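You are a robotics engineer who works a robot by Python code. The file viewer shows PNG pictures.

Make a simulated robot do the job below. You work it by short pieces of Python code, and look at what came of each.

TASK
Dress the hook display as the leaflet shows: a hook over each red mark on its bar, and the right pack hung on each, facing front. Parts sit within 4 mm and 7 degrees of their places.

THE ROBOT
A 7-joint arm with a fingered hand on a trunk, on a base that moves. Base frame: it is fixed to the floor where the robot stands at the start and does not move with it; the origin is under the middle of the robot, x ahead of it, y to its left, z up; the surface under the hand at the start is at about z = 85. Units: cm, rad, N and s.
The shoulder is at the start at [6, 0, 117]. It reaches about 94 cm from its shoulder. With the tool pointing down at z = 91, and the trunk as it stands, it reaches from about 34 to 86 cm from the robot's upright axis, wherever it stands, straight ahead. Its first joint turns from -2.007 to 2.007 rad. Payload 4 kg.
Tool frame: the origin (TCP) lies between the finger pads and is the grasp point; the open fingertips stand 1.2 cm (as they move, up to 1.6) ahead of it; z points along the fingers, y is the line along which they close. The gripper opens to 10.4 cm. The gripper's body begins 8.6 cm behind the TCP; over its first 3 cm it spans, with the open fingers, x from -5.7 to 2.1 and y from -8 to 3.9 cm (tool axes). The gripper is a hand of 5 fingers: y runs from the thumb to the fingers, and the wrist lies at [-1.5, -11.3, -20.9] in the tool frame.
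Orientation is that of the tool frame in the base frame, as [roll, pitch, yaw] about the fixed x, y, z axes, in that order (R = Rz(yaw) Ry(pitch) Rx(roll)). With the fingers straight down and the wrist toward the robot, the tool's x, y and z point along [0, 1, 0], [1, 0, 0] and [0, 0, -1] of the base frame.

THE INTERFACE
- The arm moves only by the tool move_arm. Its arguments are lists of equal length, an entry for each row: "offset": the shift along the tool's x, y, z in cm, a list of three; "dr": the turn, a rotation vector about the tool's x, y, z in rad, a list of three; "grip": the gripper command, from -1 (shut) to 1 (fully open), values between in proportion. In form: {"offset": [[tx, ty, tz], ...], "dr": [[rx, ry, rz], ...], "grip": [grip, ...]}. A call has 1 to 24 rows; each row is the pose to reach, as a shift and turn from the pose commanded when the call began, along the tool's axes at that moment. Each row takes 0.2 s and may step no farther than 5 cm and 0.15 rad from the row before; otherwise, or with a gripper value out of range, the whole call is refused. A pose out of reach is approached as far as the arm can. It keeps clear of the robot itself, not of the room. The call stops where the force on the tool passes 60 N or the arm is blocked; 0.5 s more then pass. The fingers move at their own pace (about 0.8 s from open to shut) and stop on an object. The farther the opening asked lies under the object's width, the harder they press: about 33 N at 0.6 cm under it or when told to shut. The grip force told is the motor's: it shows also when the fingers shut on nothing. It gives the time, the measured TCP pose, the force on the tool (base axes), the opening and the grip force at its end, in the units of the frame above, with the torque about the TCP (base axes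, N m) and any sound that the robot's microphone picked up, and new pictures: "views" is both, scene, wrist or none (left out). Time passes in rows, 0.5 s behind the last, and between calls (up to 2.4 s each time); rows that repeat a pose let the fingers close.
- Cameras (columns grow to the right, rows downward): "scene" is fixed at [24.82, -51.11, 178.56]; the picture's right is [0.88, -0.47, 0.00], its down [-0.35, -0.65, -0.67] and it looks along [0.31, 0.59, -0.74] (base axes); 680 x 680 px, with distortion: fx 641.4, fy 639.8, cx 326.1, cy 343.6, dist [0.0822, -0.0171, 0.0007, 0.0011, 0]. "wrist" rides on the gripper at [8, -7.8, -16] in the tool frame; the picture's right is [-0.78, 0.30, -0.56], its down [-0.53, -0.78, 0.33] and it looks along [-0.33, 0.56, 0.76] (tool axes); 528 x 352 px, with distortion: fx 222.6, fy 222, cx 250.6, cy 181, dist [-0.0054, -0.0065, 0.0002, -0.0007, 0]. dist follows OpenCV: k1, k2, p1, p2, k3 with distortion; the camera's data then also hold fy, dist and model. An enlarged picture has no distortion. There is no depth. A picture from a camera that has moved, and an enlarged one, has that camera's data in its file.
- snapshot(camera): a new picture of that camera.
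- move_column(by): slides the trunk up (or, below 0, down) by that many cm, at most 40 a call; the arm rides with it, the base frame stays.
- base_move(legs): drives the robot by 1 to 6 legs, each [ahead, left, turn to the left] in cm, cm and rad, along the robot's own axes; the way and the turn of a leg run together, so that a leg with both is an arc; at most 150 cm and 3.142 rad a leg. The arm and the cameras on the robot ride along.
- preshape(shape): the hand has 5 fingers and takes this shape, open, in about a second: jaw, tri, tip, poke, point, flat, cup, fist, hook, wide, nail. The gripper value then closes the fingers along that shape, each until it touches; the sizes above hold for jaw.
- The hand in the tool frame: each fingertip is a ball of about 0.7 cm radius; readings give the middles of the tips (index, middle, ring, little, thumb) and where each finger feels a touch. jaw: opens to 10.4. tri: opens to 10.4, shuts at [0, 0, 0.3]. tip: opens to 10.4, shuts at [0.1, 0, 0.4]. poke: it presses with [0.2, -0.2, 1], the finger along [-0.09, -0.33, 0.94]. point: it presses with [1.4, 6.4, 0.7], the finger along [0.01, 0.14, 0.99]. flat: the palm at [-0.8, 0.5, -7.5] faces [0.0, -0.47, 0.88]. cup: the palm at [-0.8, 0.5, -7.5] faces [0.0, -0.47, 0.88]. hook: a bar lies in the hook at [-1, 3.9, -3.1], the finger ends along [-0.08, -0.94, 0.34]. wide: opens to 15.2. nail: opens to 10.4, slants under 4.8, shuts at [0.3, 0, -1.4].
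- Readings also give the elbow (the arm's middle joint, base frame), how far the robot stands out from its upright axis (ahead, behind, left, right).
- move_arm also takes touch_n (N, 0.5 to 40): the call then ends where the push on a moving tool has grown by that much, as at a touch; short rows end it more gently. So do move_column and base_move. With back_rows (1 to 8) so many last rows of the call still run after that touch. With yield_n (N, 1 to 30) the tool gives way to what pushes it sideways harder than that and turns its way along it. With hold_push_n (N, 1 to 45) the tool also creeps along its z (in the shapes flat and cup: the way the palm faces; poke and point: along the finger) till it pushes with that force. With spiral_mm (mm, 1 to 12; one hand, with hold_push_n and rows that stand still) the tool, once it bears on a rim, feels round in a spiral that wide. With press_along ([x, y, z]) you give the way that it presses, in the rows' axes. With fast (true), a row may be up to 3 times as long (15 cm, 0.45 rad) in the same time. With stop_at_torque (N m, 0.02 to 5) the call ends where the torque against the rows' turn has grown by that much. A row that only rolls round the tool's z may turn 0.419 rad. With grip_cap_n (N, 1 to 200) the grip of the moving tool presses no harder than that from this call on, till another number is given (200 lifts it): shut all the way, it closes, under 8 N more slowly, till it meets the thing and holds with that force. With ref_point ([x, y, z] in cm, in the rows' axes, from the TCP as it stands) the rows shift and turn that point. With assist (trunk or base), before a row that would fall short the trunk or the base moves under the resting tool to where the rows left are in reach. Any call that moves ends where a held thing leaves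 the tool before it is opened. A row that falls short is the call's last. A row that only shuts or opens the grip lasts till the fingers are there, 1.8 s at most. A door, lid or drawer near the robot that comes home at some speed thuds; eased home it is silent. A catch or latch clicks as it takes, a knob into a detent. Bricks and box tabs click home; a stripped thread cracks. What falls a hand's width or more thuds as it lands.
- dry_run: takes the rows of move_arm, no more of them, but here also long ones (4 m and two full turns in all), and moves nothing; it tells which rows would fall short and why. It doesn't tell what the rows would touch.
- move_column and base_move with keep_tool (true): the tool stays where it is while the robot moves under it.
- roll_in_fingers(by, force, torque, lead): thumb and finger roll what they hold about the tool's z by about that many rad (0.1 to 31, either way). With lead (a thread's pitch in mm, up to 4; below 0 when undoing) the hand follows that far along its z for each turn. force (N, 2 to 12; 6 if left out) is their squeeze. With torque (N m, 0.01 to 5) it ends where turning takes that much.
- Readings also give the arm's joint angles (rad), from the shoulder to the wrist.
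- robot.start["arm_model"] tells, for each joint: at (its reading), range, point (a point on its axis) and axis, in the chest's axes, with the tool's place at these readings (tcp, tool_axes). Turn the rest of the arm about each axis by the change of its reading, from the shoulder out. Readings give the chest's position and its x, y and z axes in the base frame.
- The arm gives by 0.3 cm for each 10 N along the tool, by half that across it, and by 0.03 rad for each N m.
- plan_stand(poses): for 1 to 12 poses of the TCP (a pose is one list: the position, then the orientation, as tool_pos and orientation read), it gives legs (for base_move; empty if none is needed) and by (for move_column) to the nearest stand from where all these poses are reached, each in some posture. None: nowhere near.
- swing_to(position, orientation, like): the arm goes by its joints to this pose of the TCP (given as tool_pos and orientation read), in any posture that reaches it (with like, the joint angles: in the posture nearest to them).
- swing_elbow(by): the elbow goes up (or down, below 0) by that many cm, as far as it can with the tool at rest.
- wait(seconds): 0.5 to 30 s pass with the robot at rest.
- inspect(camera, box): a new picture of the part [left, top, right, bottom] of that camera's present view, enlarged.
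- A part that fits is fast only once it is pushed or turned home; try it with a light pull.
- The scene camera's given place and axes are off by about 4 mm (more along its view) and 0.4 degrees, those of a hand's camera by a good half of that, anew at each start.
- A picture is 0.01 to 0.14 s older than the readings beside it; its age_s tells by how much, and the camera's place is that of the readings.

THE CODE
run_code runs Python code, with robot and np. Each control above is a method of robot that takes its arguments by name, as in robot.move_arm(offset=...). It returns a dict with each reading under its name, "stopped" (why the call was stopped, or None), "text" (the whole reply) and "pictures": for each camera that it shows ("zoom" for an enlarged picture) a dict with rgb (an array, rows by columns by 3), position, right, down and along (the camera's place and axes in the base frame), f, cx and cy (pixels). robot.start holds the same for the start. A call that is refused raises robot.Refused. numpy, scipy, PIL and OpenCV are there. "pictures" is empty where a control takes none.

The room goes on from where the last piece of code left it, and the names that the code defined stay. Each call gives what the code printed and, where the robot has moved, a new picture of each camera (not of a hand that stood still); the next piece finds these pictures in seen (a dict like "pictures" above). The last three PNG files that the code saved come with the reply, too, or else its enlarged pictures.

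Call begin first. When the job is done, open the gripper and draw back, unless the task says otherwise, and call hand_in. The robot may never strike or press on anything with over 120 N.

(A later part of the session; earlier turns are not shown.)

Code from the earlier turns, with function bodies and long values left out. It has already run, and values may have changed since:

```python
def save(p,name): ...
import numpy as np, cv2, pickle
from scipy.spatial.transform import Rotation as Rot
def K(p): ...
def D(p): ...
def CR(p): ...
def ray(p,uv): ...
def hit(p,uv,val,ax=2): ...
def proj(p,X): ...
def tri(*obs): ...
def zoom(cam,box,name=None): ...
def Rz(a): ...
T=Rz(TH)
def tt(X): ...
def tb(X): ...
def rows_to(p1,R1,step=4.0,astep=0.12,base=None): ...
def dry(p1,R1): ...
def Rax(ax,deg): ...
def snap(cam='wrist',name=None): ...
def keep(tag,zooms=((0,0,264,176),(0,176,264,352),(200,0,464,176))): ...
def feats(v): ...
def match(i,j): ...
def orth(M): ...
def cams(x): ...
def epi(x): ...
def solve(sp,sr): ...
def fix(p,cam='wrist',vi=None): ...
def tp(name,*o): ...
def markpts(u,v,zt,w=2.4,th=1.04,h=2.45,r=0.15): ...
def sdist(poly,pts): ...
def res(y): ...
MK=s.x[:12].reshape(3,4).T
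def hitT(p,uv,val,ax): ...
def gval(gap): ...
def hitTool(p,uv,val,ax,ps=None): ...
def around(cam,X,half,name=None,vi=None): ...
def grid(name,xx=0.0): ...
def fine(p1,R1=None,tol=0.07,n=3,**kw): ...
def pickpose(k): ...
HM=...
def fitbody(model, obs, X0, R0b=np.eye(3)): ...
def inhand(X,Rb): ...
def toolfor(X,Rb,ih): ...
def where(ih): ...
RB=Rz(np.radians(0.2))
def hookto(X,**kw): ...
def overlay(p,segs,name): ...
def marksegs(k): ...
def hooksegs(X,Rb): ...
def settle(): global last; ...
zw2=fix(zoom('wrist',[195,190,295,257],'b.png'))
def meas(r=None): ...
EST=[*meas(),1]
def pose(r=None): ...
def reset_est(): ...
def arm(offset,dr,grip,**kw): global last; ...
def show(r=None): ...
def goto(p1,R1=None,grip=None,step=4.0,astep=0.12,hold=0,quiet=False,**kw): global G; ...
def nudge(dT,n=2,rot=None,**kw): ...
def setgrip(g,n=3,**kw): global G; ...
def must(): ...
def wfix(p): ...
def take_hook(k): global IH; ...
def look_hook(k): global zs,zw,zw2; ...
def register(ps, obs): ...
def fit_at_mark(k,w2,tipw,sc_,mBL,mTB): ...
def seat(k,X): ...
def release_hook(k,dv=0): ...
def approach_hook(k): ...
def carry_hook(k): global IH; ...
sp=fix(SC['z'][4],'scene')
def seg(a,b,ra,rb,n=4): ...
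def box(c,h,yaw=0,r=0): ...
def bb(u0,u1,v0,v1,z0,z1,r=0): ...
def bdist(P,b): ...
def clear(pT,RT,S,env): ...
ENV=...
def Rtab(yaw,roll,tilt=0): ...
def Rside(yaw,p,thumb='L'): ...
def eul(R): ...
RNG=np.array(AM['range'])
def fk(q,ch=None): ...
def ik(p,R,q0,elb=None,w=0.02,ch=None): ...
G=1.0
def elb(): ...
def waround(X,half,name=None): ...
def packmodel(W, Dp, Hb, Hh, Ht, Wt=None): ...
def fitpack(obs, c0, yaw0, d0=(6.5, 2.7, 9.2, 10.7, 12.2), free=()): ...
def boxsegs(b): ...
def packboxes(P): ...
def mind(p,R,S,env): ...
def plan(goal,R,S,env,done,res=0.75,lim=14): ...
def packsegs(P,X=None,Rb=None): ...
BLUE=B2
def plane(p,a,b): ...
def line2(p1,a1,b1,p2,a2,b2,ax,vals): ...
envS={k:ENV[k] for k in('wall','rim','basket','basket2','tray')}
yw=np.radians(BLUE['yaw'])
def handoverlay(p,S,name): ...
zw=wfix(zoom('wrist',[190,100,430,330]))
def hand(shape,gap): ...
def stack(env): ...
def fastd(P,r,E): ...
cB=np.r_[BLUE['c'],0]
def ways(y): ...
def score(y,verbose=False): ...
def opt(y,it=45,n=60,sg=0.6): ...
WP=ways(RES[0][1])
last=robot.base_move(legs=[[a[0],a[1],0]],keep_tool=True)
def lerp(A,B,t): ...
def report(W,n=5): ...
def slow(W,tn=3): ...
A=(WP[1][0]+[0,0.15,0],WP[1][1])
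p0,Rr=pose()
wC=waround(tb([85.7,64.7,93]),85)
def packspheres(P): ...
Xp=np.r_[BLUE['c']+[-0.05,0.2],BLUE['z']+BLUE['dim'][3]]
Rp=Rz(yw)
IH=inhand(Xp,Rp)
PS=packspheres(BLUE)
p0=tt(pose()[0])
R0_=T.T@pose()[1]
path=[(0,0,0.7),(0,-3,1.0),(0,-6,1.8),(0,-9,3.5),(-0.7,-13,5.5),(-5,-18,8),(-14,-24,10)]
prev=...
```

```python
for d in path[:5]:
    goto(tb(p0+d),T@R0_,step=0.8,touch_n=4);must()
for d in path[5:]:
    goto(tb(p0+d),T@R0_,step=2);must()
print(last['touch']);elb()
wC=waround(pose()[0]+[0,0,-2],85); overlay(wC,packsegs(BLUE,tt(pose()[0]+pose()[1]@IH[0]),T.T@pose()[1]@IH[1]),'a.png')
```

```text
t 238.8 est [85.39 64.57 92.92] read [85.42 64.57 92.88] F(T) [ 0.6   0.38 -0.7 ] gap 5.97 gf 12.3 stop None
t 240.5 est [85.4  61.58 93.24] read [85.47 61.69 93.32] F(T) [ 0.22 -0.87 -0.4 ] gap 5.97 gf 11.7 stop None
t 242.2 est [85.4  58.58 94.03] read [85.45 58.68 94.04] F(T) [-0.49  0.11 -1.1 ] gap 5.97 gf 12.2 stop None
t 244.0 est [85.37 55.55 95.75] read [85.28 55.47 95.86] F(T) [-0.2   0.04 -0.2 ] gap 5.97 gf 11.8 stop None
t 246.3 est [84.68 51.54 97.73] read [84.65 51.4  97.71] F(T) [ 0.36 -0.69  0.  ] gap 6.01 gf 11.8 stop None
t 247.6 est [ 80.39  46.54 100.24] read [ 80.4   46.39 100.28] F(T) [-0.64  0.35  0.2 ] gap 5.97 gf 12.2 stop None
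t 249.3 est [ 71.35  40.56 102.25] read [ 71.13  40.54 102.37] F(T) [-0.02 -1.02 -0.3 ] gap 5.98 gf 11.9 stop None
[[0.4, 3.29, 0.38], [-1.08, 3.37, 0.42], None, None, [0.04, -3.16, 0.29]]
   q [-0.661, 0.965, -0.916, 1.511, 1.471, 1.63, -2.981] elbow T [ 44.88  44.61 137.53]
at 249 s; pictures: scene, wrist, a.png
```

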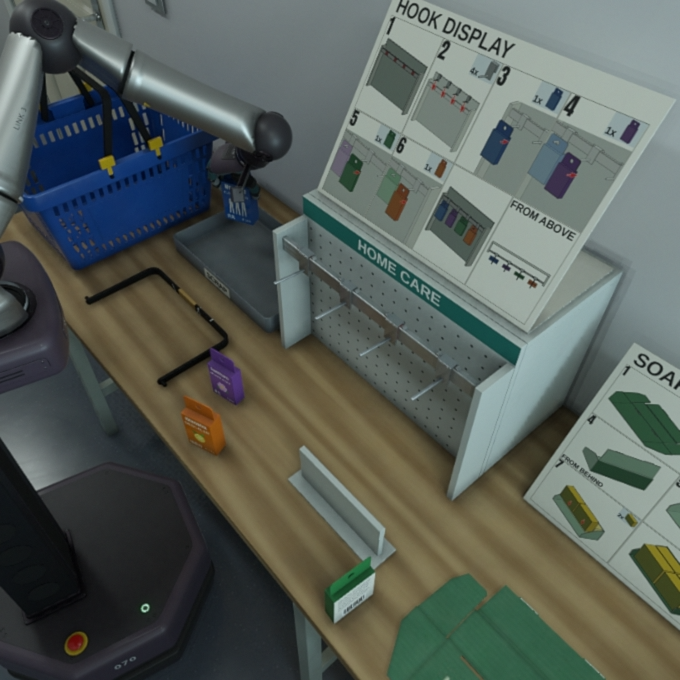

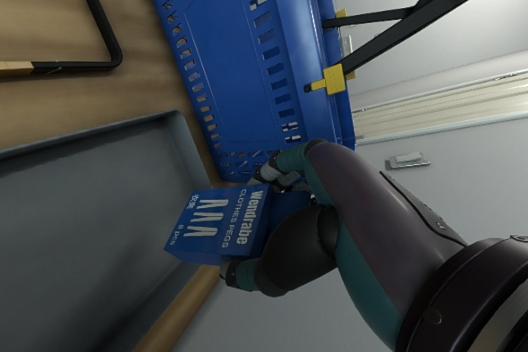

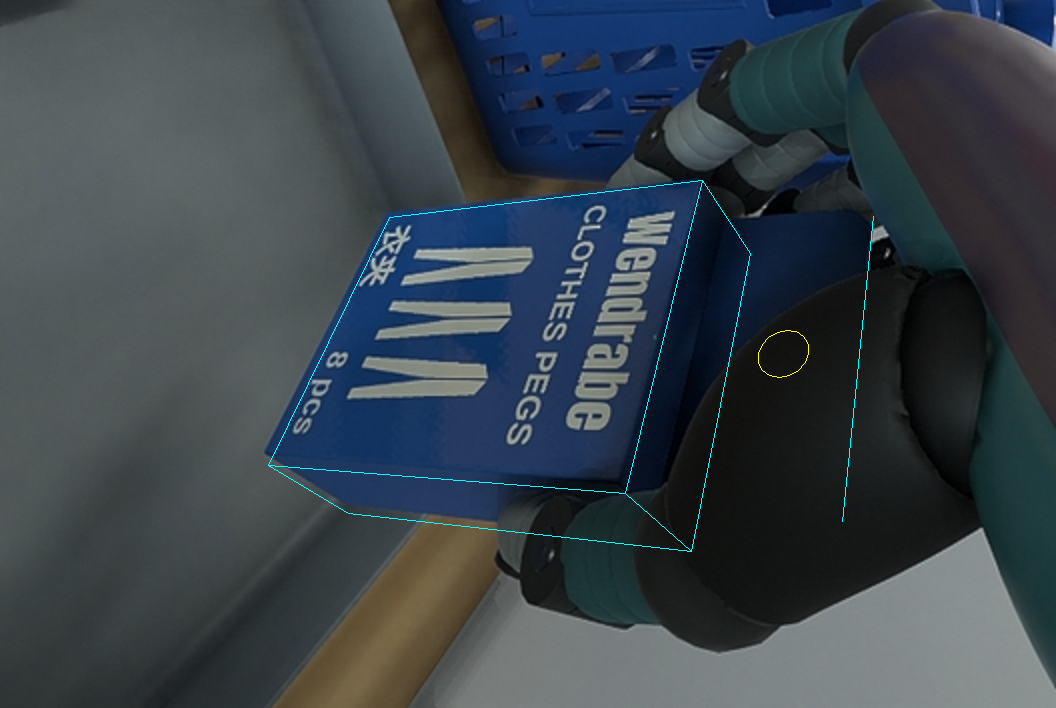

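```python
ob=[(wC,k,np.array(uv)/2) for k,uv in dict(FBL=(388,217),FBR=(265,455),FTL=(701,180),FTR=(621,483)).items()]
zs=around('scene',pose()[0]+[0,0,-2],45,'b.png')
def chest(u,v,z=116.9,h=0): return (tb([u,v,z]),Rz(h))
poses={'stageR':toolfor(np.array([49.5,-1.5,95.7]),np.eye(3),IH),
 'stageL':(tb([49.3,-1.5,91.5]),T@Rside(0,45)),
 'hang1':(tb([53,7,105]),T@Rside(0,45)),'hang1b':(tb([58,7,105]),T@Rside(0,45)),'hang4':(tb([58,-23,105]),T@Rside(0,55)),
 'purple':(tb([45.9,10.9,91]),T@Rside(14,60)),'orange':(tb([37,4.5,91]),T@Rside(21,60)),
 'green':(tb([37.7,-31.3,94.5]),T@Rtab(-95,0))}
for (u,v) in [(0,0),(-5,8),(-10,5)]:
    print('base',u,v)
    for k,(p,R) in poses.items():
        best=None
        for q0 in ([0,.6,0,1.8,0,1,-1.5],[-.6,.9,-1,2,2,1,-1.5],[0,.6,0,1.8,-1,1,1.5],[.5,.9,1,2,-1,1,-1.5]):
            r=ik(p,R,np.array(q0,float),tb([u+18,v,150]),ch=chest(u,v))
            m=np.minimum(r[0]-RNG[:,0],RNG[:,1]-r[0]).min()
            if best is None or (r[1]<0.1 and m>best[0]): best=(m if r[1]<0.1 else -1,r)
        print('  ',k,round(best[0],2),*best[1][:1],best[1][2],best[1][3])
```

```text
base 0 0
   stageR 0.67 [-0.07  0.75 -0.23  1.99 -1.7  -0.97 -0.1 ] [ 29.31  -5.   142.53] [ 41.23 -14.17 110.93]
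   stageL 0.46 [-0.5   0.85  0.12  2.19 -1.89  1.02 -2.26] [ 31.11   5.75 139.93] [ 33.45   9.85 105.25]
   hang1 0.63 [-0.51  0.53  0.32  2.02  1.7  -1.12  0.32] [ 22.77   3.67 147.06] [ 37.14  18.35 118.74]
   hang1b 0.78 [-0.52  0.61  0.25  1.87  1.71 -1.07  0.22] [ 24.73   4.44 145.72] [ 42.14  18.35 118.74]
   hang4 0.75 [-0.2   0.53 -0.28  1.9   1.63 -0.37 -0.22] [ 23.34  -1.87 147.16] [ 44.77 -11.65 121.28]
   purple 0.53 [-0.66  0.78  0.25  2.12  1.56 -0.96  0.41] [ 28.08   9.07 141.72] [ 31.74  19.07 108.38]
   orange 0.15 [-0.61  0.74  0.25  2.5  -1.95  0.99 -2.36] [ 27.5    7.62 142.78] [ 21.96  10.88 108.38]
   green 0.61 [-0.02  0.63 -0.38  2.04 -1.03  0.43  2.1 ] [ 25.8   -5.6  145.28] [ 37.19 -19.86 115.43]
base -5 8
   stageR 0.91 [ 0.06  0.87 -0.26  1.71 -1.86 -1.09  0.04] [ 26.35  -0.71 139.61] [ 41.22 -14.17 110.93]
   stageL 0.56 [-0.33  0.86 -0.01  2.1  -2.11  0.86 -2.3 ] [ 27.17   9.39 139.67] [ 33.45   9.85 105.25]
   hang1 0.67 [-0.41  0.54  0.14  1.98  1.59 -0.91  0.24] [ 18.28  10.   147.  ] [ 37.14  18.35 118.74]
   hang1b 0.84 [-0.42  0.62  0.1   1.82  1.64 -0.88  0.14] [ 20.77  10.56 145.33] [ 42.14  18.35 118.74]
   hang4 0.92 [-0.04  0.68 -0.3   1.64  1.94 -0.26 -0.61] [ 22.43   2.68 144.1 ] [ 44.77 -11.64 121.28]
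   purple 0.54 [-0.49  0.77  0.13  2.11  1.36 -0.8   0.38] [ 24.25  13.02 142.02] [ 31.74  19.07 108.38]
   orange 0.19 [-0.38  0.72  0.04  2.46  0.8  -0.85  0.77] [ 23.4   10.17 143.34] [ 21.96  10.88 108.38]
   green 0.91 [ 0.13  0.77 -0.36  1.74 -0.77  0.46  1.74] [ 23.52  -1.82 142.12] [ 37.19 -19.86 115.43]
base -10 5
   stageR 0.96 [ 0.    0.91 -0.21  1.58 -1.86 -1.04  0.16] [ 22.77  -2.52 138.29] [ 41.22 -14.17 110.93]
   stageL 0.73 [-0.37  0.91  0.02  1.93  1.2  -0.84  0.67] [ 22.94   7.6  138.55] [ 33.44   9.85 105.24]
   hang1 0.87 [-0.45  0.64  0.14  1.78  1.67 -0.94  0.13] [ 16.15   8.43 144.92] [ 37.14  18.35 118.74]
   hang1b 1.05 [-0.45  0.74  0.11  1.6   1.73 -0.92  0.01] [ 18.59   8.97 142.86] [ 42.14  18.35 118.74]
   hang4 0.78 [-0.07  0.76 -0.23  1.49  2.08 -0.38 -0.72] [ 19.43   0.03 142.42] [ 44.77 -11.65 121.28]
   purple 0.73 [-0.51  0.83  0.13  1.92  1.5  -0.8   0.2 ] [ 20.46  11.08 140.53] [ 31.74  19.07 108.38]
   orange 0.35 [-0.42  0.73  0.08  2.3  -2.15  0.78 -2.55] [ 18.52   8.1  143.1 ] [ 21.96  10.88 108.38]
   green 1.01 [ 0.07  0.81 -0.3   1.64 -0.73  0.58  1.78] [ 19.86  -3.72 141.19] [ 37.19 -19.86 115.43]
at 249 s; pictures: b.png
```

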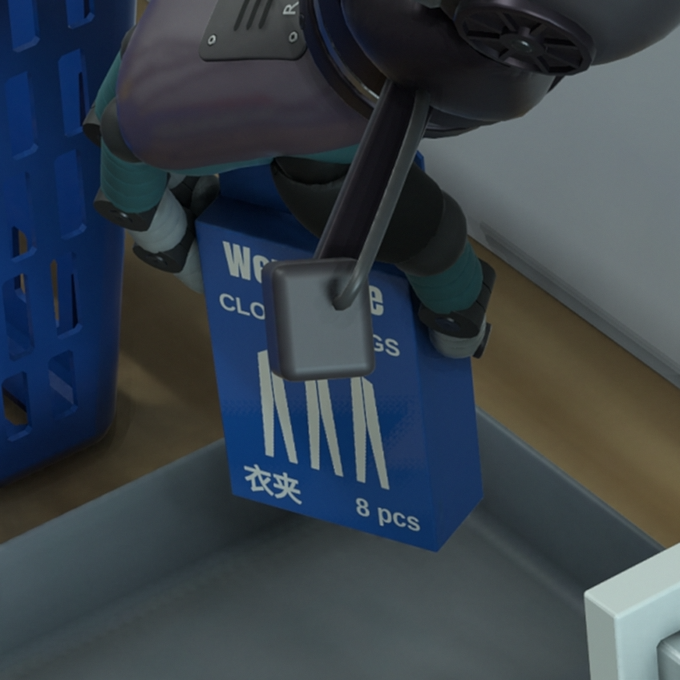

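```python
ob+=[(zs,k,uv) for k,uv in dict(FBL=(233,493),FBR=(437,551),BBR=(483,495),FTL=(196,220)).items()]
BLUE['dim']=np.array([6.6,2.7,9.0,10.8,12.25]);BLUE['m']=packmodel(*BLUE['dim'])
X,Rb=fitbody(BLUE['m'],ob,tt(pose()[0])+[0,0,3],Rz(yw));IH=inhand(X,Rb)
def packto(X,yaw=0,**kw):
    p,R=toolfor(np.array(X,float),Rz(np.radians(yaw)) if np.isscalar(yaw) else yaw,IH); goto(p,R,**kw); print('   pack at',*where(IH))
packto([66,38,113],-12,step=3,astep=0.08);elb()
def drive(*dTs):
    global last
    h=last['robot x, y, heading'][2];L=[Rz(-h)@tb(np.r_[d,0]) for d in dTs]
    last=robot.base_move(legs=[[a[0],a[1],0] for a in L]); reset_est(); show(); print(last['robot x, y, heading']);elb();must()
drive([-21,0]); drive([0,-23])
```

```text
fit T [ 71.6   40.93 105.69] rot deg [ 0.12  0.1  -0.89] res 0.09215546922307744
t 251.5 est [ 65.55  37.85 109.57] read [ 65.37  37.88 109.58] F(T) [ 0.3  -0.48 -0.8 ] gap 5.95 gf 11.9 stop None
   pack at [ 65.97  38.   113.  ] [  0.01   0.03 -12.06]
   q [-1.031, 0.597, -1.215, 1.988, 1.553, 1.223, -2.632] elbow T [ 32.26  47.22 146.3 ]
t 253.5 est [ 44.19  38.04 109.6 ] read [ 44.19  38.04 109.6 ] F(T) [ 0.84  0.53 -0.5 ] gap 5.95 gf 12.3 stop None
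[-15.42, 31.79, 0.006]
   q [-1.033, 0.597, -1.216, 1.988, 1.553, 1.223, -2.632] elbow T [ 11.4   47.03 146.43]
t 255.4 est [ 43.97  14.99 109.52] read [ 43.97  14.99 109.52] F(T) [0.41 0.01 0.  ] gap 6.02 gf 11.7 stop None
[-10.35, 8.83, -0.001]
   q [-1.035, 0.597, -1.216, 1.988, 1.553, 1.222, -2.632] elbow T [ 11.06  23.9  146.54]
at 255 s; pictures: scene, wrist
```

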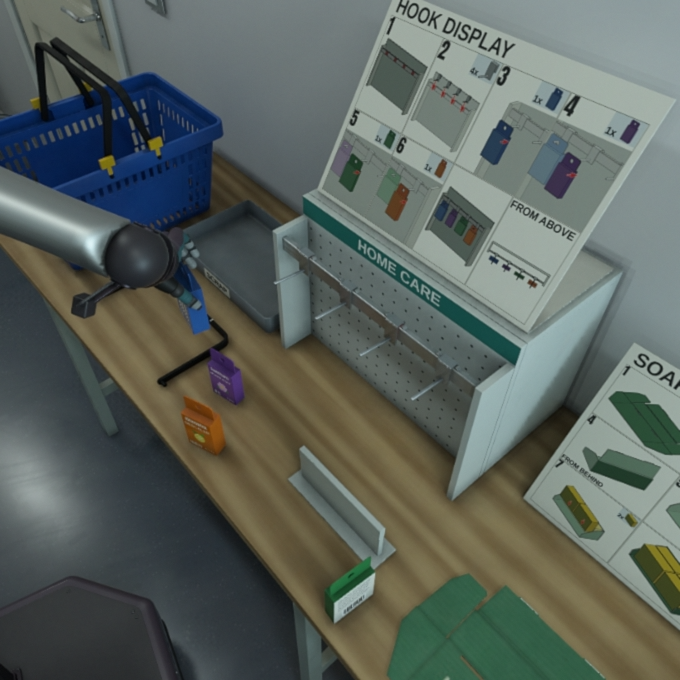

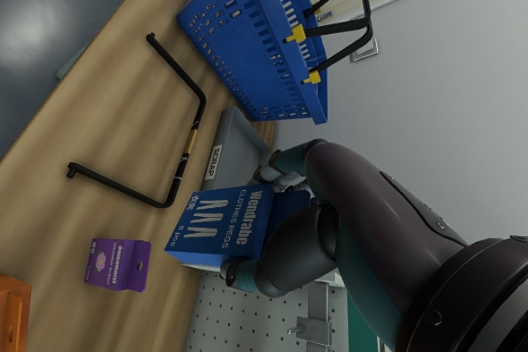

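```python
wP=waround(tb([45.9,10.9,90]),38,'a.png')
ENV2=dict(table=ENV['table'],dispbox=ENV['dispbox'],bar=bb(61.2,62.8,-29,13,108.2,112.7),sideL=bb(60.4,67,12.7,14,85,113.8),sideR=bb(60.4,67,-30,-28.7,85,113.8),
  rack=bb(45.1,46.2,-29.2,-11,85,93.5),rackbase=bb(43.1,48.3,-30.2,-10,85,85.2),handle=bb(36,54,20,50,85,86.2),
  purple=box([45.9,10.9,90.4],[1.15,2.8,5.6],14),orange=box([37.1,4.5,90.4],[1.3,2.9,5.6],21),green=box([37.7,-31.3,90.4],[1,3.5,5.6],-95),
  **{f'rod{k}':bb(55.2,61.2,MK[k][1]-.25,MK[k][1]+.25,108.7,109.85) for k in range(4)})
def near(p,R,S,env,lim=4): return {k:v for k,v in clear(p,R,S,env).items() if v<lim}
PS=packspheres(BLUE);PS[:,:3]=IH[0]+PS[:,:3]@IH[1].T
for X in ([45,5,113],[46,-2,113],[47,-2,108],[48,-2,102],[49.5,-2,97],[49.5,-2,95.7]):
    p,R=toolfor(np.array(X,float),Rz(np.radians(-8)),IH);print(X,near(tt(p),T.T@R,hand('jaw',8.5),ENV2),near(tt(p),T.T@R,PS,ENV2))
dry(p,R)
for pc in (35,45):
    R=Rside(-8,pc);print(pc,near(np.array([49.3,-2,91.5]),R,hand('tri',8.8),ENV2,5))
```

```text
[45, 5, 113] {} {}
[46, -2, 113] {} {}
[47, -2, 108] {} {}
[48, -2, 102] {} {}
[49.5, -2, 97] {'rack': 3.2} {'table': 1.3}
[49.5, -2, 95.7] {'rack': 3.0} {'table': 0.0}
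every row is in reach
fingertips at the last pose, as now bent (base frame): [[47.8, 12.2, 91.9], [49.2, 12.4, 92.6], [50.6, 11.9, 93.7], [51.4, 12.1, 95.4], [49.0, 4.8, 91.8]]
35 {'table': 3.8, 'rack': 2.6, 'purple': 2.9, 'orange': -1.7}
45 {'table': 4.6, 'rack': 2.6, 'purple': 3.1, 'orange': -1.1}
at 255 s; pictures: scene, wrist, a.png
```

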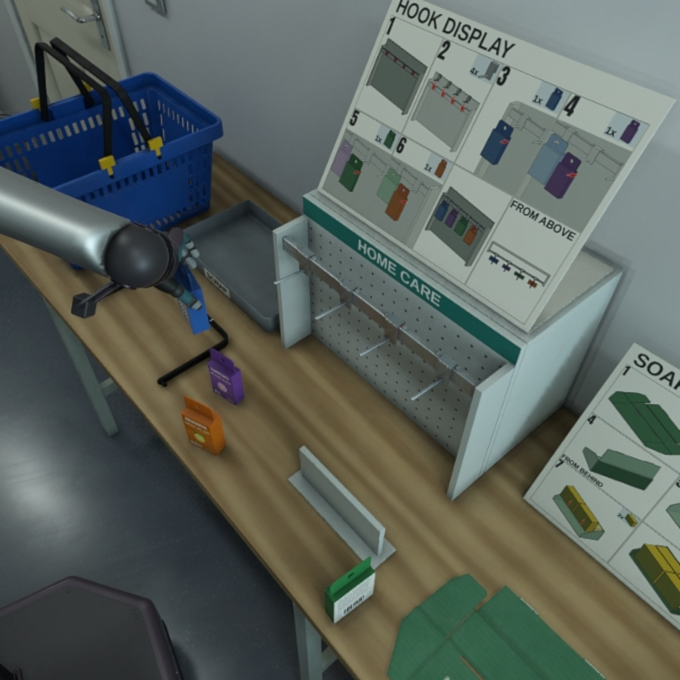

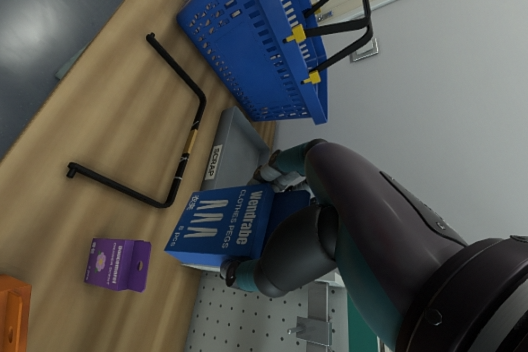

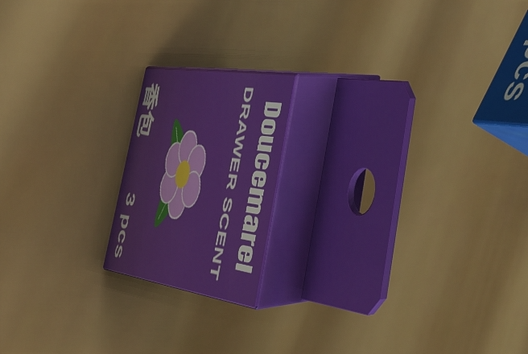

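```python
ob=[(wP,k,uv) for k,uv in dict(FBL=(146,68),FBR=(103,267),FTL=(296,73),FTR=(257,308),hole=(362,191),tL=(417,81),tR=(384,316)).items()]
ob+=[(sp,k,uv) for k,uv in dict(FBL=(306,346),FBR=(416,414),BBR=(457,376),FTL=(277,211),FTR=(394,280),BTR=(436,240),hole=(348,192)).items()]
PURPLE=fitpack(ob,[45.9,10.9],14,d0=(5.5,2.25,8,9.8,11.2),free=(wP,))
ENV2.pop('handle');ENV2.update(h1=bb(36.5,54,20,22.6,85,86.3),h2=bb(51.8,54.3,20,50,85,86.3),h3=bb(36.5,54,47.8,50,85,86.3),rim=ENV['rim'],basket=ENV['basket2'],tray=ENV['tray'])
STG=np.array([46,33.])
p,R=toolfor(np.r_[STG,95.7],np.eye(3),IH);print(near(tt(p),T.T@R,hand('jaw',8.5),ENV2,8),near(tt(p),T.T@R,PS,ENV2,8))
print(near(np.r_[STG,91.5],Rside(0,40),hand('tri',8.8),ENV2,8))
packto([*STG,112],0,step=3);elb()
packto([*STG,97.2],0,step=2.5);elb()
wC=waround(pose()[0]+[0,0,-2],85,'a.png'); zs=around('scene',pose()[0]+[0,0,-3],45,'b.png')
```

```text
centre [45.87 10.9  84.88] yaw 13.7 W,D,Hbody,Hhole,Htab [ 5.64  2.23  7.95  9.8  11.41] shifts [-0.23 -0.1  -0.04] maxres 0.21347247069514141
{'table': 6.1, 'h1': 6.8, 'h2': 7.3} {'table': 0.0, 'h1': 7.1, 'h2': 4.4}
{'table': 4.2, 'h1': 6.1, 'h2': 6.7}
t 257.1 est [ 45.67  32.75 108.68] read [ 45.72  32.73 108.8 ] F(T) [-0.22 -0.05  0.7 ] gap 6.02 gf 11.8 stop None
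   pack at [ 46.04  32.98 112.12] [ 0.06 -0.17  0.06]
   q [-1.269, 0.679, -1.068, 1.829, 1.632, 1.091, -2.498] elbow T [  8.51  28.47 144.63]
t 259.4 est [45.64 32.75 93.79] read [45.7  32.71 93.84] F(T) [ 0.17 -0.14 -1.3 ] gap 6.02 gf 12.0 stop None
   pack at [46.03 32.98 97.22] [-0.01 -0.01  0.07]
   q [-1.121, 0.991, -0.843, 1.857, 2.005, 1.1, -2.836] elbow T [ 16.14  32.3  136.7 ]
at 259 s; pictures: scene, wrist, a.png, b.png
```

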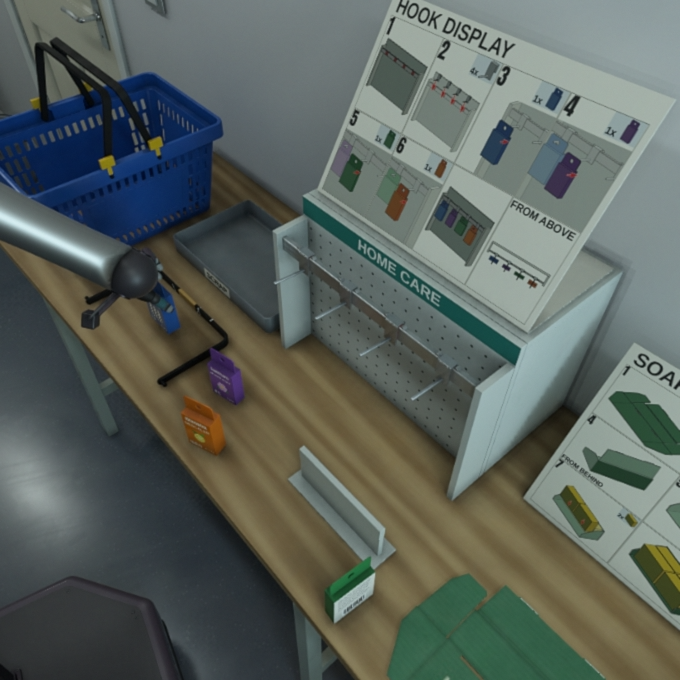

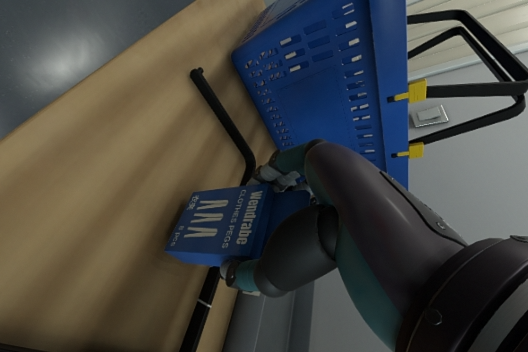

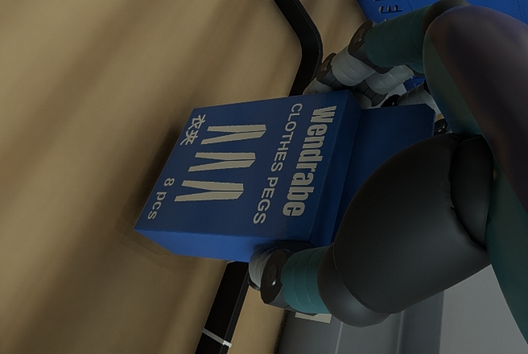

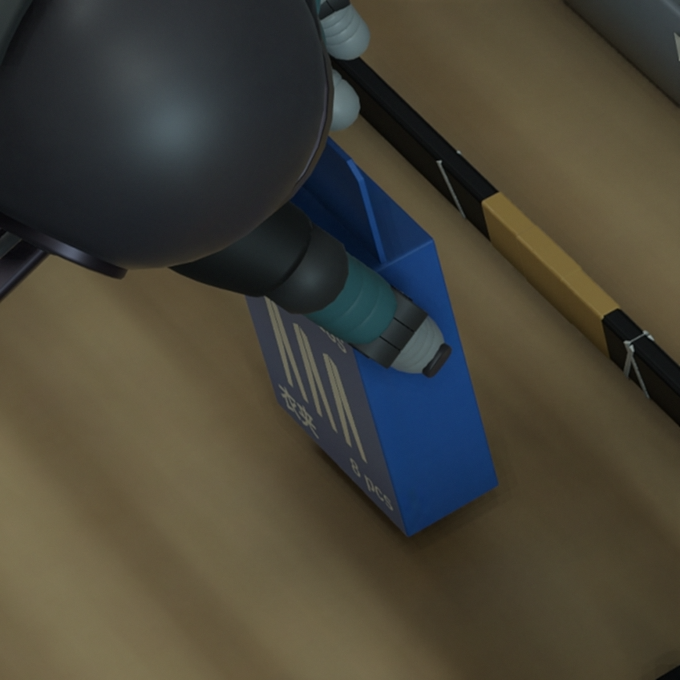

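```python
nudge([0,0,-1.9],n=10,touch_n=2.5)
setgrip(G,n=3)
setgrip(gval(7.2),n=3);setgrip(gval(8.8),n=3)
nudge([-0.5,0,8],n=6); nudge([0,0,8],n=3)
wC=waround(tb([*STG,90]),60,'a.png'); zs=around('scene',tb([*STG,90]),45,'b.png')
```

```text
t 262.1 est [45.73 32.69 92.22] read [45.73 32.69 92.22] F(T) [-0.8   0.08  0.  ] gap 6.05 gf 11.8 stop stopped in row 10: the force on the tool changed by as much as was asked; the commanded pose now lies on the row's line, as far along as the tool got
t 262.9 est [45.64 32.7  92.19] read [45.55 32.71 92.15] F(T) [-0.22 -0.3   0.39] gap 5.96 gf 12.1 stop None
[[0.6, 3.75, 0.36], [-1.13, 3.89, 0.44], [-2.74, 3.15, 0.02], [-4.13, 3.36, -1.25], [0.01, -3.65, 0.3]] [[0.68, 3.35, 0.38], [-1.09, 3.28, 0.33], None, None, [-0.02, -3.18, 0.33]]
t 264.2 est [45.61 32.71 92.17] read [45.55 32.72 92.14] F(T) [ 0.26 -0.23 -0.01] gap 7.38 gf 0.0 stop None
[[0.62, 4.26, 0.38], [-1.04, 4.3, 0.42], [-2.69, 4.27, 0.01], [-4.26, 4.55, -1.29], [0.06, -4.47, 0.23]] None
t 265.2 est [45.6  32.71 92.17] read [45.55 32.72 92.15] F(T) [0.13 0.07 0.14] gap 8.93 gf 0.1 stop None
[[0.68, 5.16, 0.45], [-1.14, 5.12, 0.43], [-2.7, 5.14, -0.01], [-4.29, 5.19, -1.65], [0.01, -5.16, 0.31]] None
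t 266.9 est [ 45.1   32.75 100.17] read [ 45.08  32.89 100.21] F(T) [-0.16  0.65  0.  ] gap 8.93 gf 0.1 stop None
t 268.6 est [ 45.11  32.76 108.16] read [ 45.19  32.84 108.06] F(T) [ 0.01 -0.41 -1.2 ] gap 8.93 gf 0.0 stop None
at 269 s; pictures: scene, wrist, a.png, b.png
```

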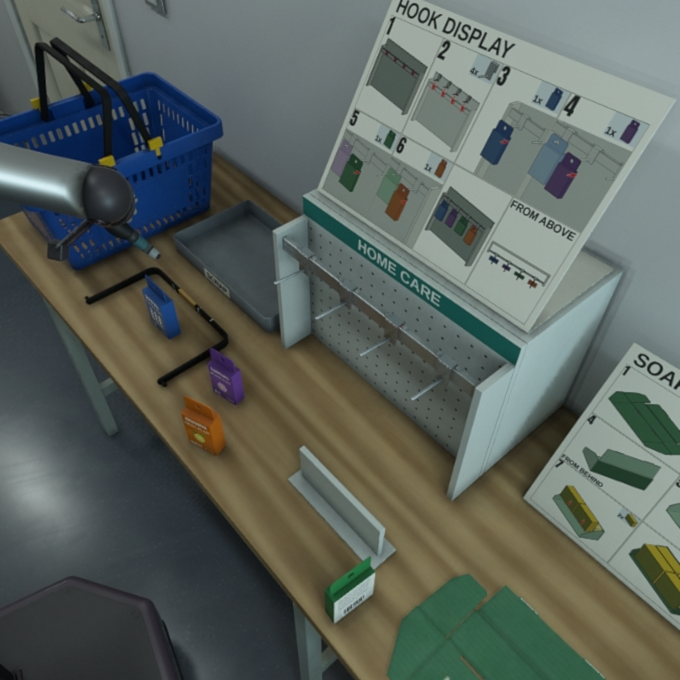

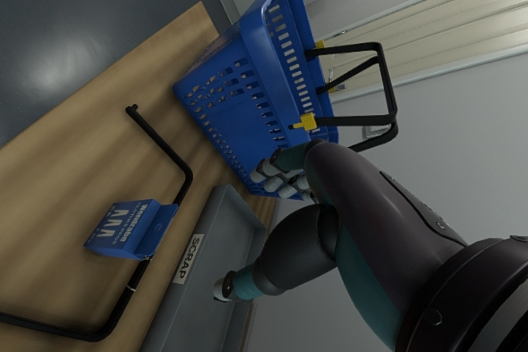

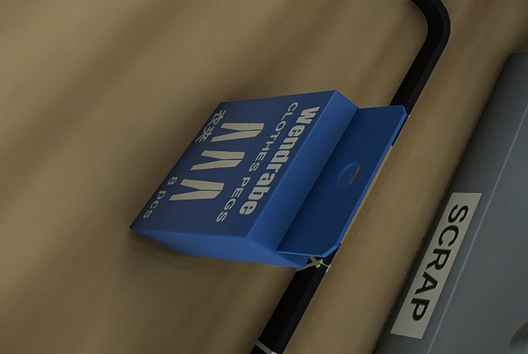

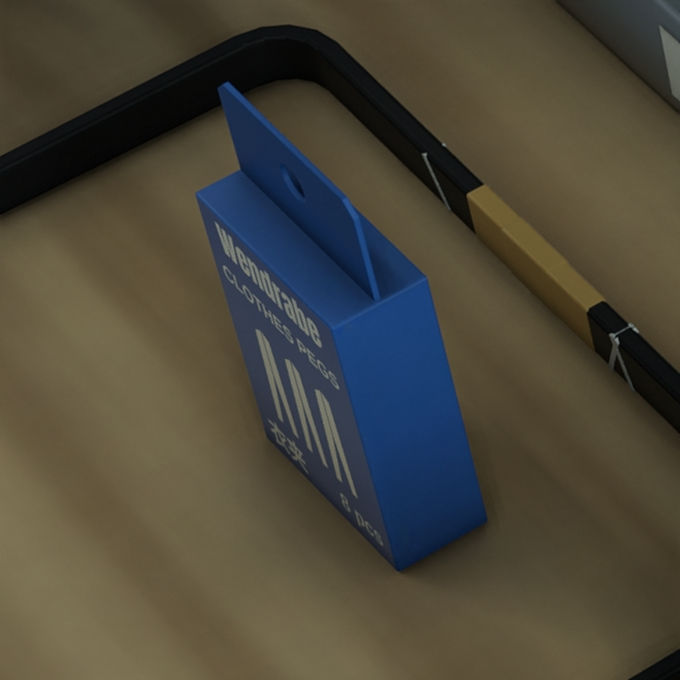

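```python
ob=[(wC,k,uv) for k,uv in dict(FBL=(220,102),FBR=(130,228),FTL=(336,90),FTR=(246,238),BTR=(299,270),hole=(348,175)).items()]
ob+=[(zs,k,uv) for k,uv in dict(FBL=(267,437),FBR=(399,571),BBR=(487,520),FTL=(195,193),FTR=(333,329),BTR=(427,277),hole=(294,183)).items()]
BLUE=fitpack(ob,STG,0,d0=BLUE['dim'],free=(wC,))
goto(tb([40,15,122]))
RS=T@Rside(0,40)
qq=ik(tb([44,15,120]),RS,np.array([-.4,.5,.1,1.9,1.6,-.9,.2]),tb([10,12,150]));print(qq)
last=robot.swing_to(position=tb([44,15,120]).tolist(),orientation=eul(RS),like=qq[0].tolist());reset_est();show();elb()
last=robot.preshape(shape='tri');G=1.0
```

```text
centre [46.   33.   84.91] yaw 1.2 W,D,Hbody,Hhole,Htab [ 6.61  2.7   8.94 10.76 12.25] shifts [-0.16 -0.16 -0.02] maxres 0.10639516374377089
t 270.4 est [ 40.    14.98 121.99] read [ 40.03  14.88 121.95] F(T) [-0.75 -0.14 -0.5 ] gap 8.93 gf 0.1 stop None
(array([-0.01,  0.21,  0.8 ,  2.03,  1.8 , -1.2 ,  0.02]), np.float64(0.0037787868983355515), array([  4.5 ,   8.08, 151.89]), array([ 27.01,  26.36, 132.3 ]))
t 275.1 est [ 44.01  14.98 120.02] read [ 44.01  14.98 120.02] F(T) [-0.29  0.07 -0.2 ] gap 8.93 gf 0.0 stop None
   q [-0.038, 0.192, 0.768, 2.032, 1.819, -1.185, 0.007] elbow T [  3.91   8.19 152.14]
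at 276 s; pictures: scene, wrist
```

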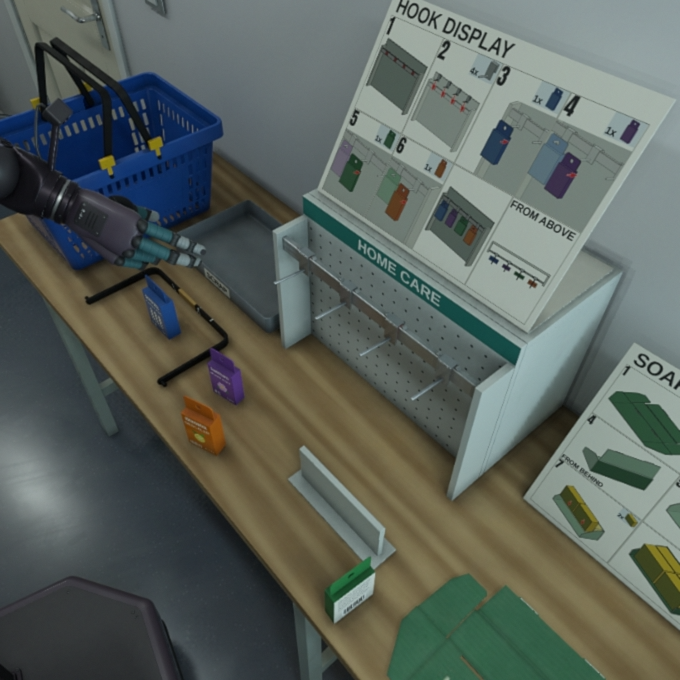

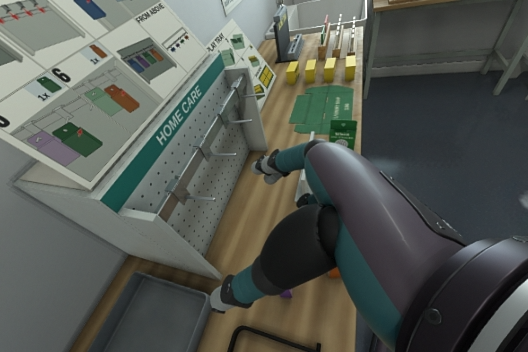

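```python
def grippose(P,pc,d=2.5,shape='tri'):
    R=Rside(P['yaw'],pc);p=np.r_[P['c'],P['z']+P['dim'][2]-d]-0.38*R[:,2]+(0.25*R[:,0] if shape=='jaw' else 0)
    return p,R
def hangcheck(P,pc,d,k,shape='tri',extra={}):
    Q=dict(P,c=np.array([58.2,MK[k][1]]),z=109.0-P['dim'][3],yaw=0)
    p,R=grippose(Q,pc,d,shape);return near(p,R,hand(shape,P['dim'][0]+1.5),dict(ENV2,**packboxes(Q),**extra),2.5)
p,R=grippose(BLUE,40)
print(near(p,R,hand('tri',8.8),dict(ENV2,**packboxes(BLUE))),hangcheck(BLUE,40,2.5,0))
goto(tb(p-7*R[:,2]+[0,-4,10]),T@R,grip=gval(8.8));elb()
goto(tb(p-6*R[:,2]),T@R,step=3);elb()
goto(tb(p),T@R,step=1,touch_n=3);must();elb()
wC=waround(tb([*STG,92]),75); overlay(wC,packsegs(BLUE),'a.png'); zs=around('scene',tb([*STG,90]),45);overlay(zs,packsegs(BLUE),'b.png')
```

```text
{'body': 1.0, 'tab': 1.8} {'sideL': 1.7, 'rod0': 2.0, 'body': 0.7, 'tab': 1.5}
t 277.8 est [ 40.39  28.87 106.04] read [ 40.43  28.86 106.  ] F(T) [ 0.32 -0.38  1.1 ] gap 8.78 gf 0.0 stop None
   q [-0.51, 0.721, 0.73, 1.937, 1.67, -1.538, 0.513] elbow T [ 19.52  16.27 143.58]
t 279.2 est [41.13 32.93 95.46] read [41.18 32.99 95.5 ] F(T) [-0.24 -0.15  0.4 ] gap 8.78 gf 0.0 stop None
   q [-0.649, 1.042, 0.632, 1.768, 1.552, -1.559, 0.665] elbow T [ 25.32  22.13 135.28]
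t 282.1 est [45.73 33.03 91.57] read [45.78 33.13 91.51] F(T) [-0.23  0.36 -0.1 ] gap 8.78 gf 0.0 stop None
   q [-0.641, 1.155, 0.567, 1.623, 1.475, -1.494, 0.609] elbow T [ 26.93  22.85 131.68]
at 282 s; pictures: scene, wrist, a.png, b.png
```

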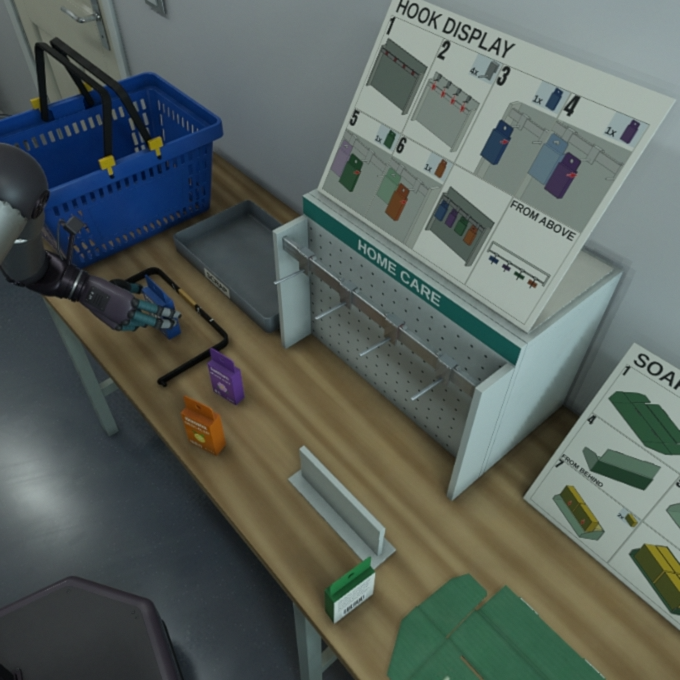

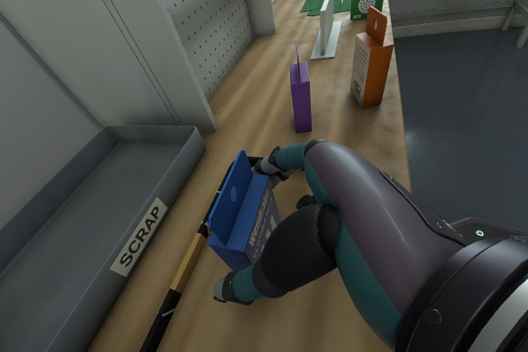

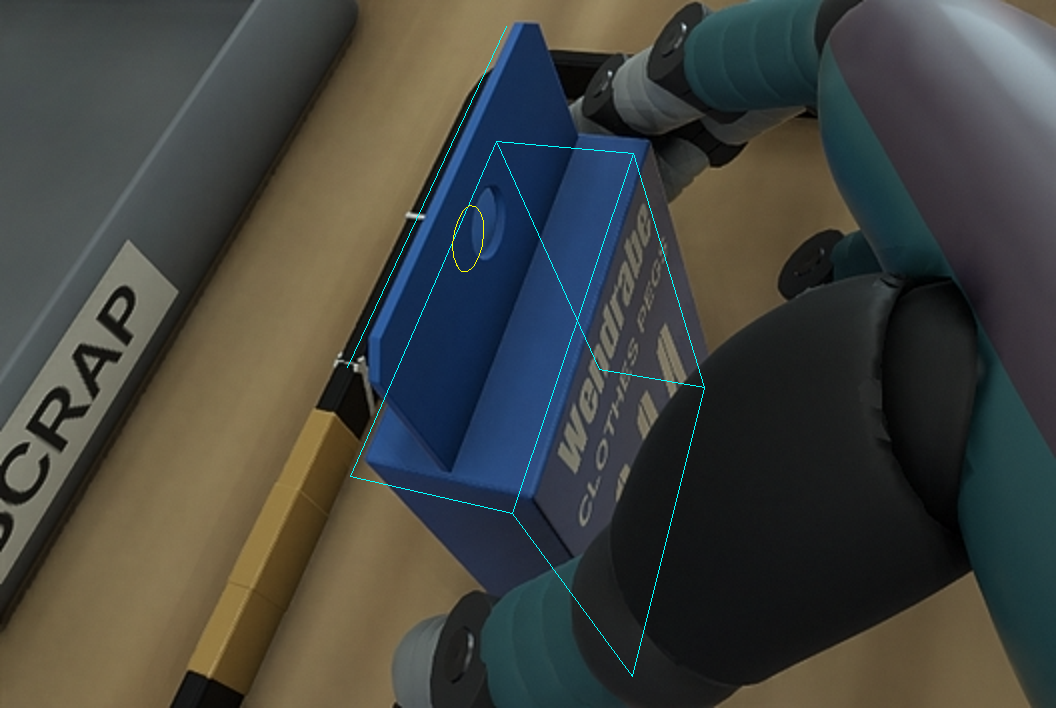

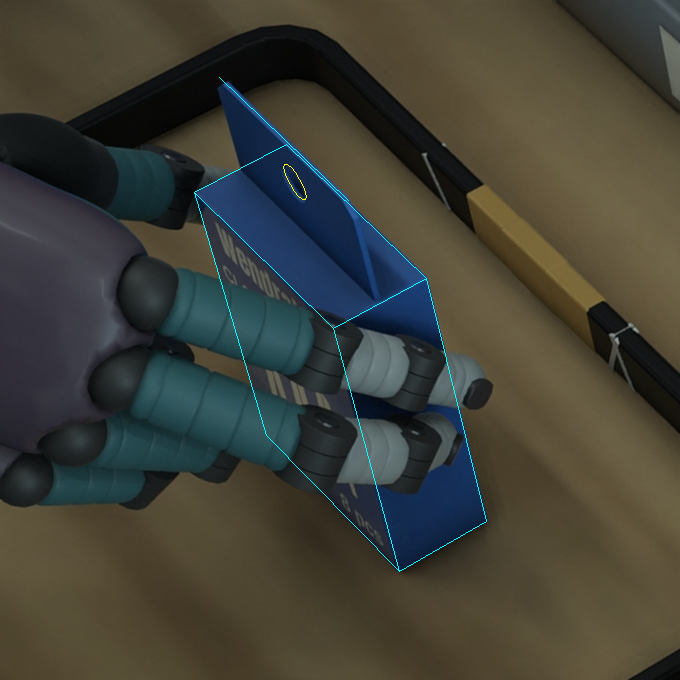

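```python
ob=[(wC,k,np.array(uv)/2) for k,uv in dict(FTL=(532,499),FTR=(650,139),BTL=(366,461),hole=(486,222)).items()]
Xm=np.r_[BLUE['c'],BLUE['z']+BLUE['dim'][3]];Rm=Rz(np.radians(BLUE['yaw']))
register([wC],[(wC,Xm+Rm@BLUE['m'][k],uv) for _,k,uv in ob])
OFF=tb([0.22,0.22,0])
def meas(r=None):
    r=r or last
    return np.array(r['tool_pos'],float)+OFF,Rot.from_euler('xyz',r['orientation']).as_matrix()
EST[0]=EST[0]+OFF
goto(tb(p),T@R)
setgrip(gval(7.3),n=2,grip_cap_n=12); setgrip(gval(5.7),n=5,grip_cap_n=12)
IH=inhand(Xm,Rm)
nudge([0,0,3],n=4); print(last['touch'])
```

```text
cam shift [ 0.27  0.22 -0.17]
t 282.7 est [45.73 32.98 91.58] read [45.61 32.73 91.57] F(T) [ 0.68 -0.15  0.1 ] gap 8.78 gf 0.1 stop None
t 284.1 est [45.75 32.97 91.58] read [45.64 32.68 91.57] F(T) [0.02 0.16 0.08] gap 7.28 gf 0.0 stop None
[[0.91, 4.31, 0.39], [-0.91, 4.31, 0.33], [-2.42, -0.75, -5.51], [-3.56, -0.81, -6.09], [0.03, -4.35, 0.26]] None
t 286.0 est [45.77 32.96 91.58] read [45.65 32.69 91.57] F(T) [-0.03  0.16 -0.01] gap 6.01 gf 11.9 stop None
[[0.86, 3.68, 0.37], [-0.89, 3.72, 0.43], [-2.52, -0.53, -6.44], [-3.62, -0.58, -7.06], [0.05, -3.86, 0.38]] [[0.88, 3.28, 0.45], [-0.92, 3.29, 0.4], None, None, [-0.1, -3.28, 0.33]]
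t 287.2 est [45.77 32.97 94.59] read [45.56 32.79 94.65] F(T) [0.33 0.54 0.1 ] gap 6.01 gf 12.1 stop None
[[0.94, 3.33, 0.43], [-0.87, 3.34, 0.41], None, None, [0.02, -3.21, 0.27]]
at 287 s; pictures: scene, wrist
```

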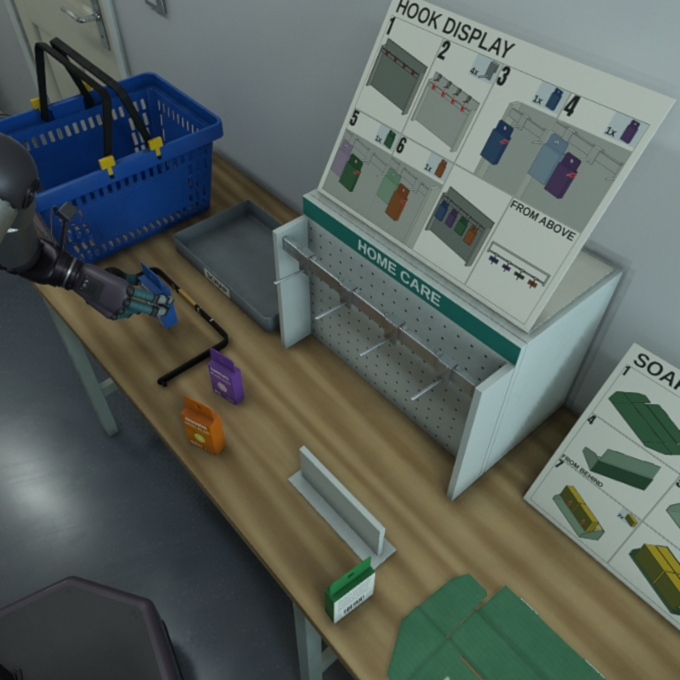

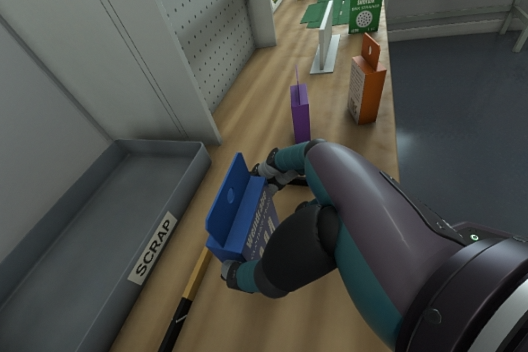

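```python
TIP=[np.r_[MK[k][:2],112.3]+RB@np.array(HM['tip']) for k in range(4)];print(TIP)
def look_pack(k):
    global zw,zs,zw2
    X=tb(TIP[k])
    zw=waround(X+tb([0,0,-1]),62,'a.png'); zw2=waround(X+tb([-0.3,0,0]),30,'b.png'); zs=around('scene',X+[0,0,-2],45,'c.png')
packto([46,31,113],0.2); packto([50,9,113],0.2); elb()
packto(TIP[0]+[-1.8,0,0.15],0.2,step=1.5,touch_n=3); elb()
look_pack(0)
```

```text
[array([ 55.39,   6.97, 109.56]), array([ 55.43,  -3.02, 109.56]), array([ 55.43, -13.06, 109.56]), array([ 55.49, -23.08, 109.56])]
t 288.6 est [ 45.76  31.01 108.93] read [ 45.45  31.06 109.  ] F(T) [-0.13  0.34 -0.1 ] gap 5.99 gf 12.2 stop None
   pack at [ 45.98  31.05 113.01] [-0.06 -0.02  0.2 ]
t 290.3 est [ 49.74   8.99 108.92] read [ 49.37   8.87 108.94] F(T) [ 0.13 -1.26 -0.4 ] gap 5.99 gf 12.4 stop None
   pack at [ 49.97   9.02 113.  ] [-0.02 -0.03  0.23]
   q [-0.019, 0.515, 0.588, 2.047, 1.412, -1.091, 0.298] elbow T [ 14.58   6.   148.17]
t 292.9 est [ 53.37   6.95 105.63] read [ 53.18   6.76 105.65] F(T) [ 0.48  0.3  -1.3 ] gap 5.99 gf 11.9 stop None
   pack at [ 53.59   6.98 109.71] [-0.05 -0.04  0.22]
   q [-0.012, 0.653, 0.524, 1.95, 1.302, -1.065, 0.326] elbow T [ 18.44   5.25 145.36]
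at 293 s; pictures: scene, wrist, a.png, b.png, c.png
```

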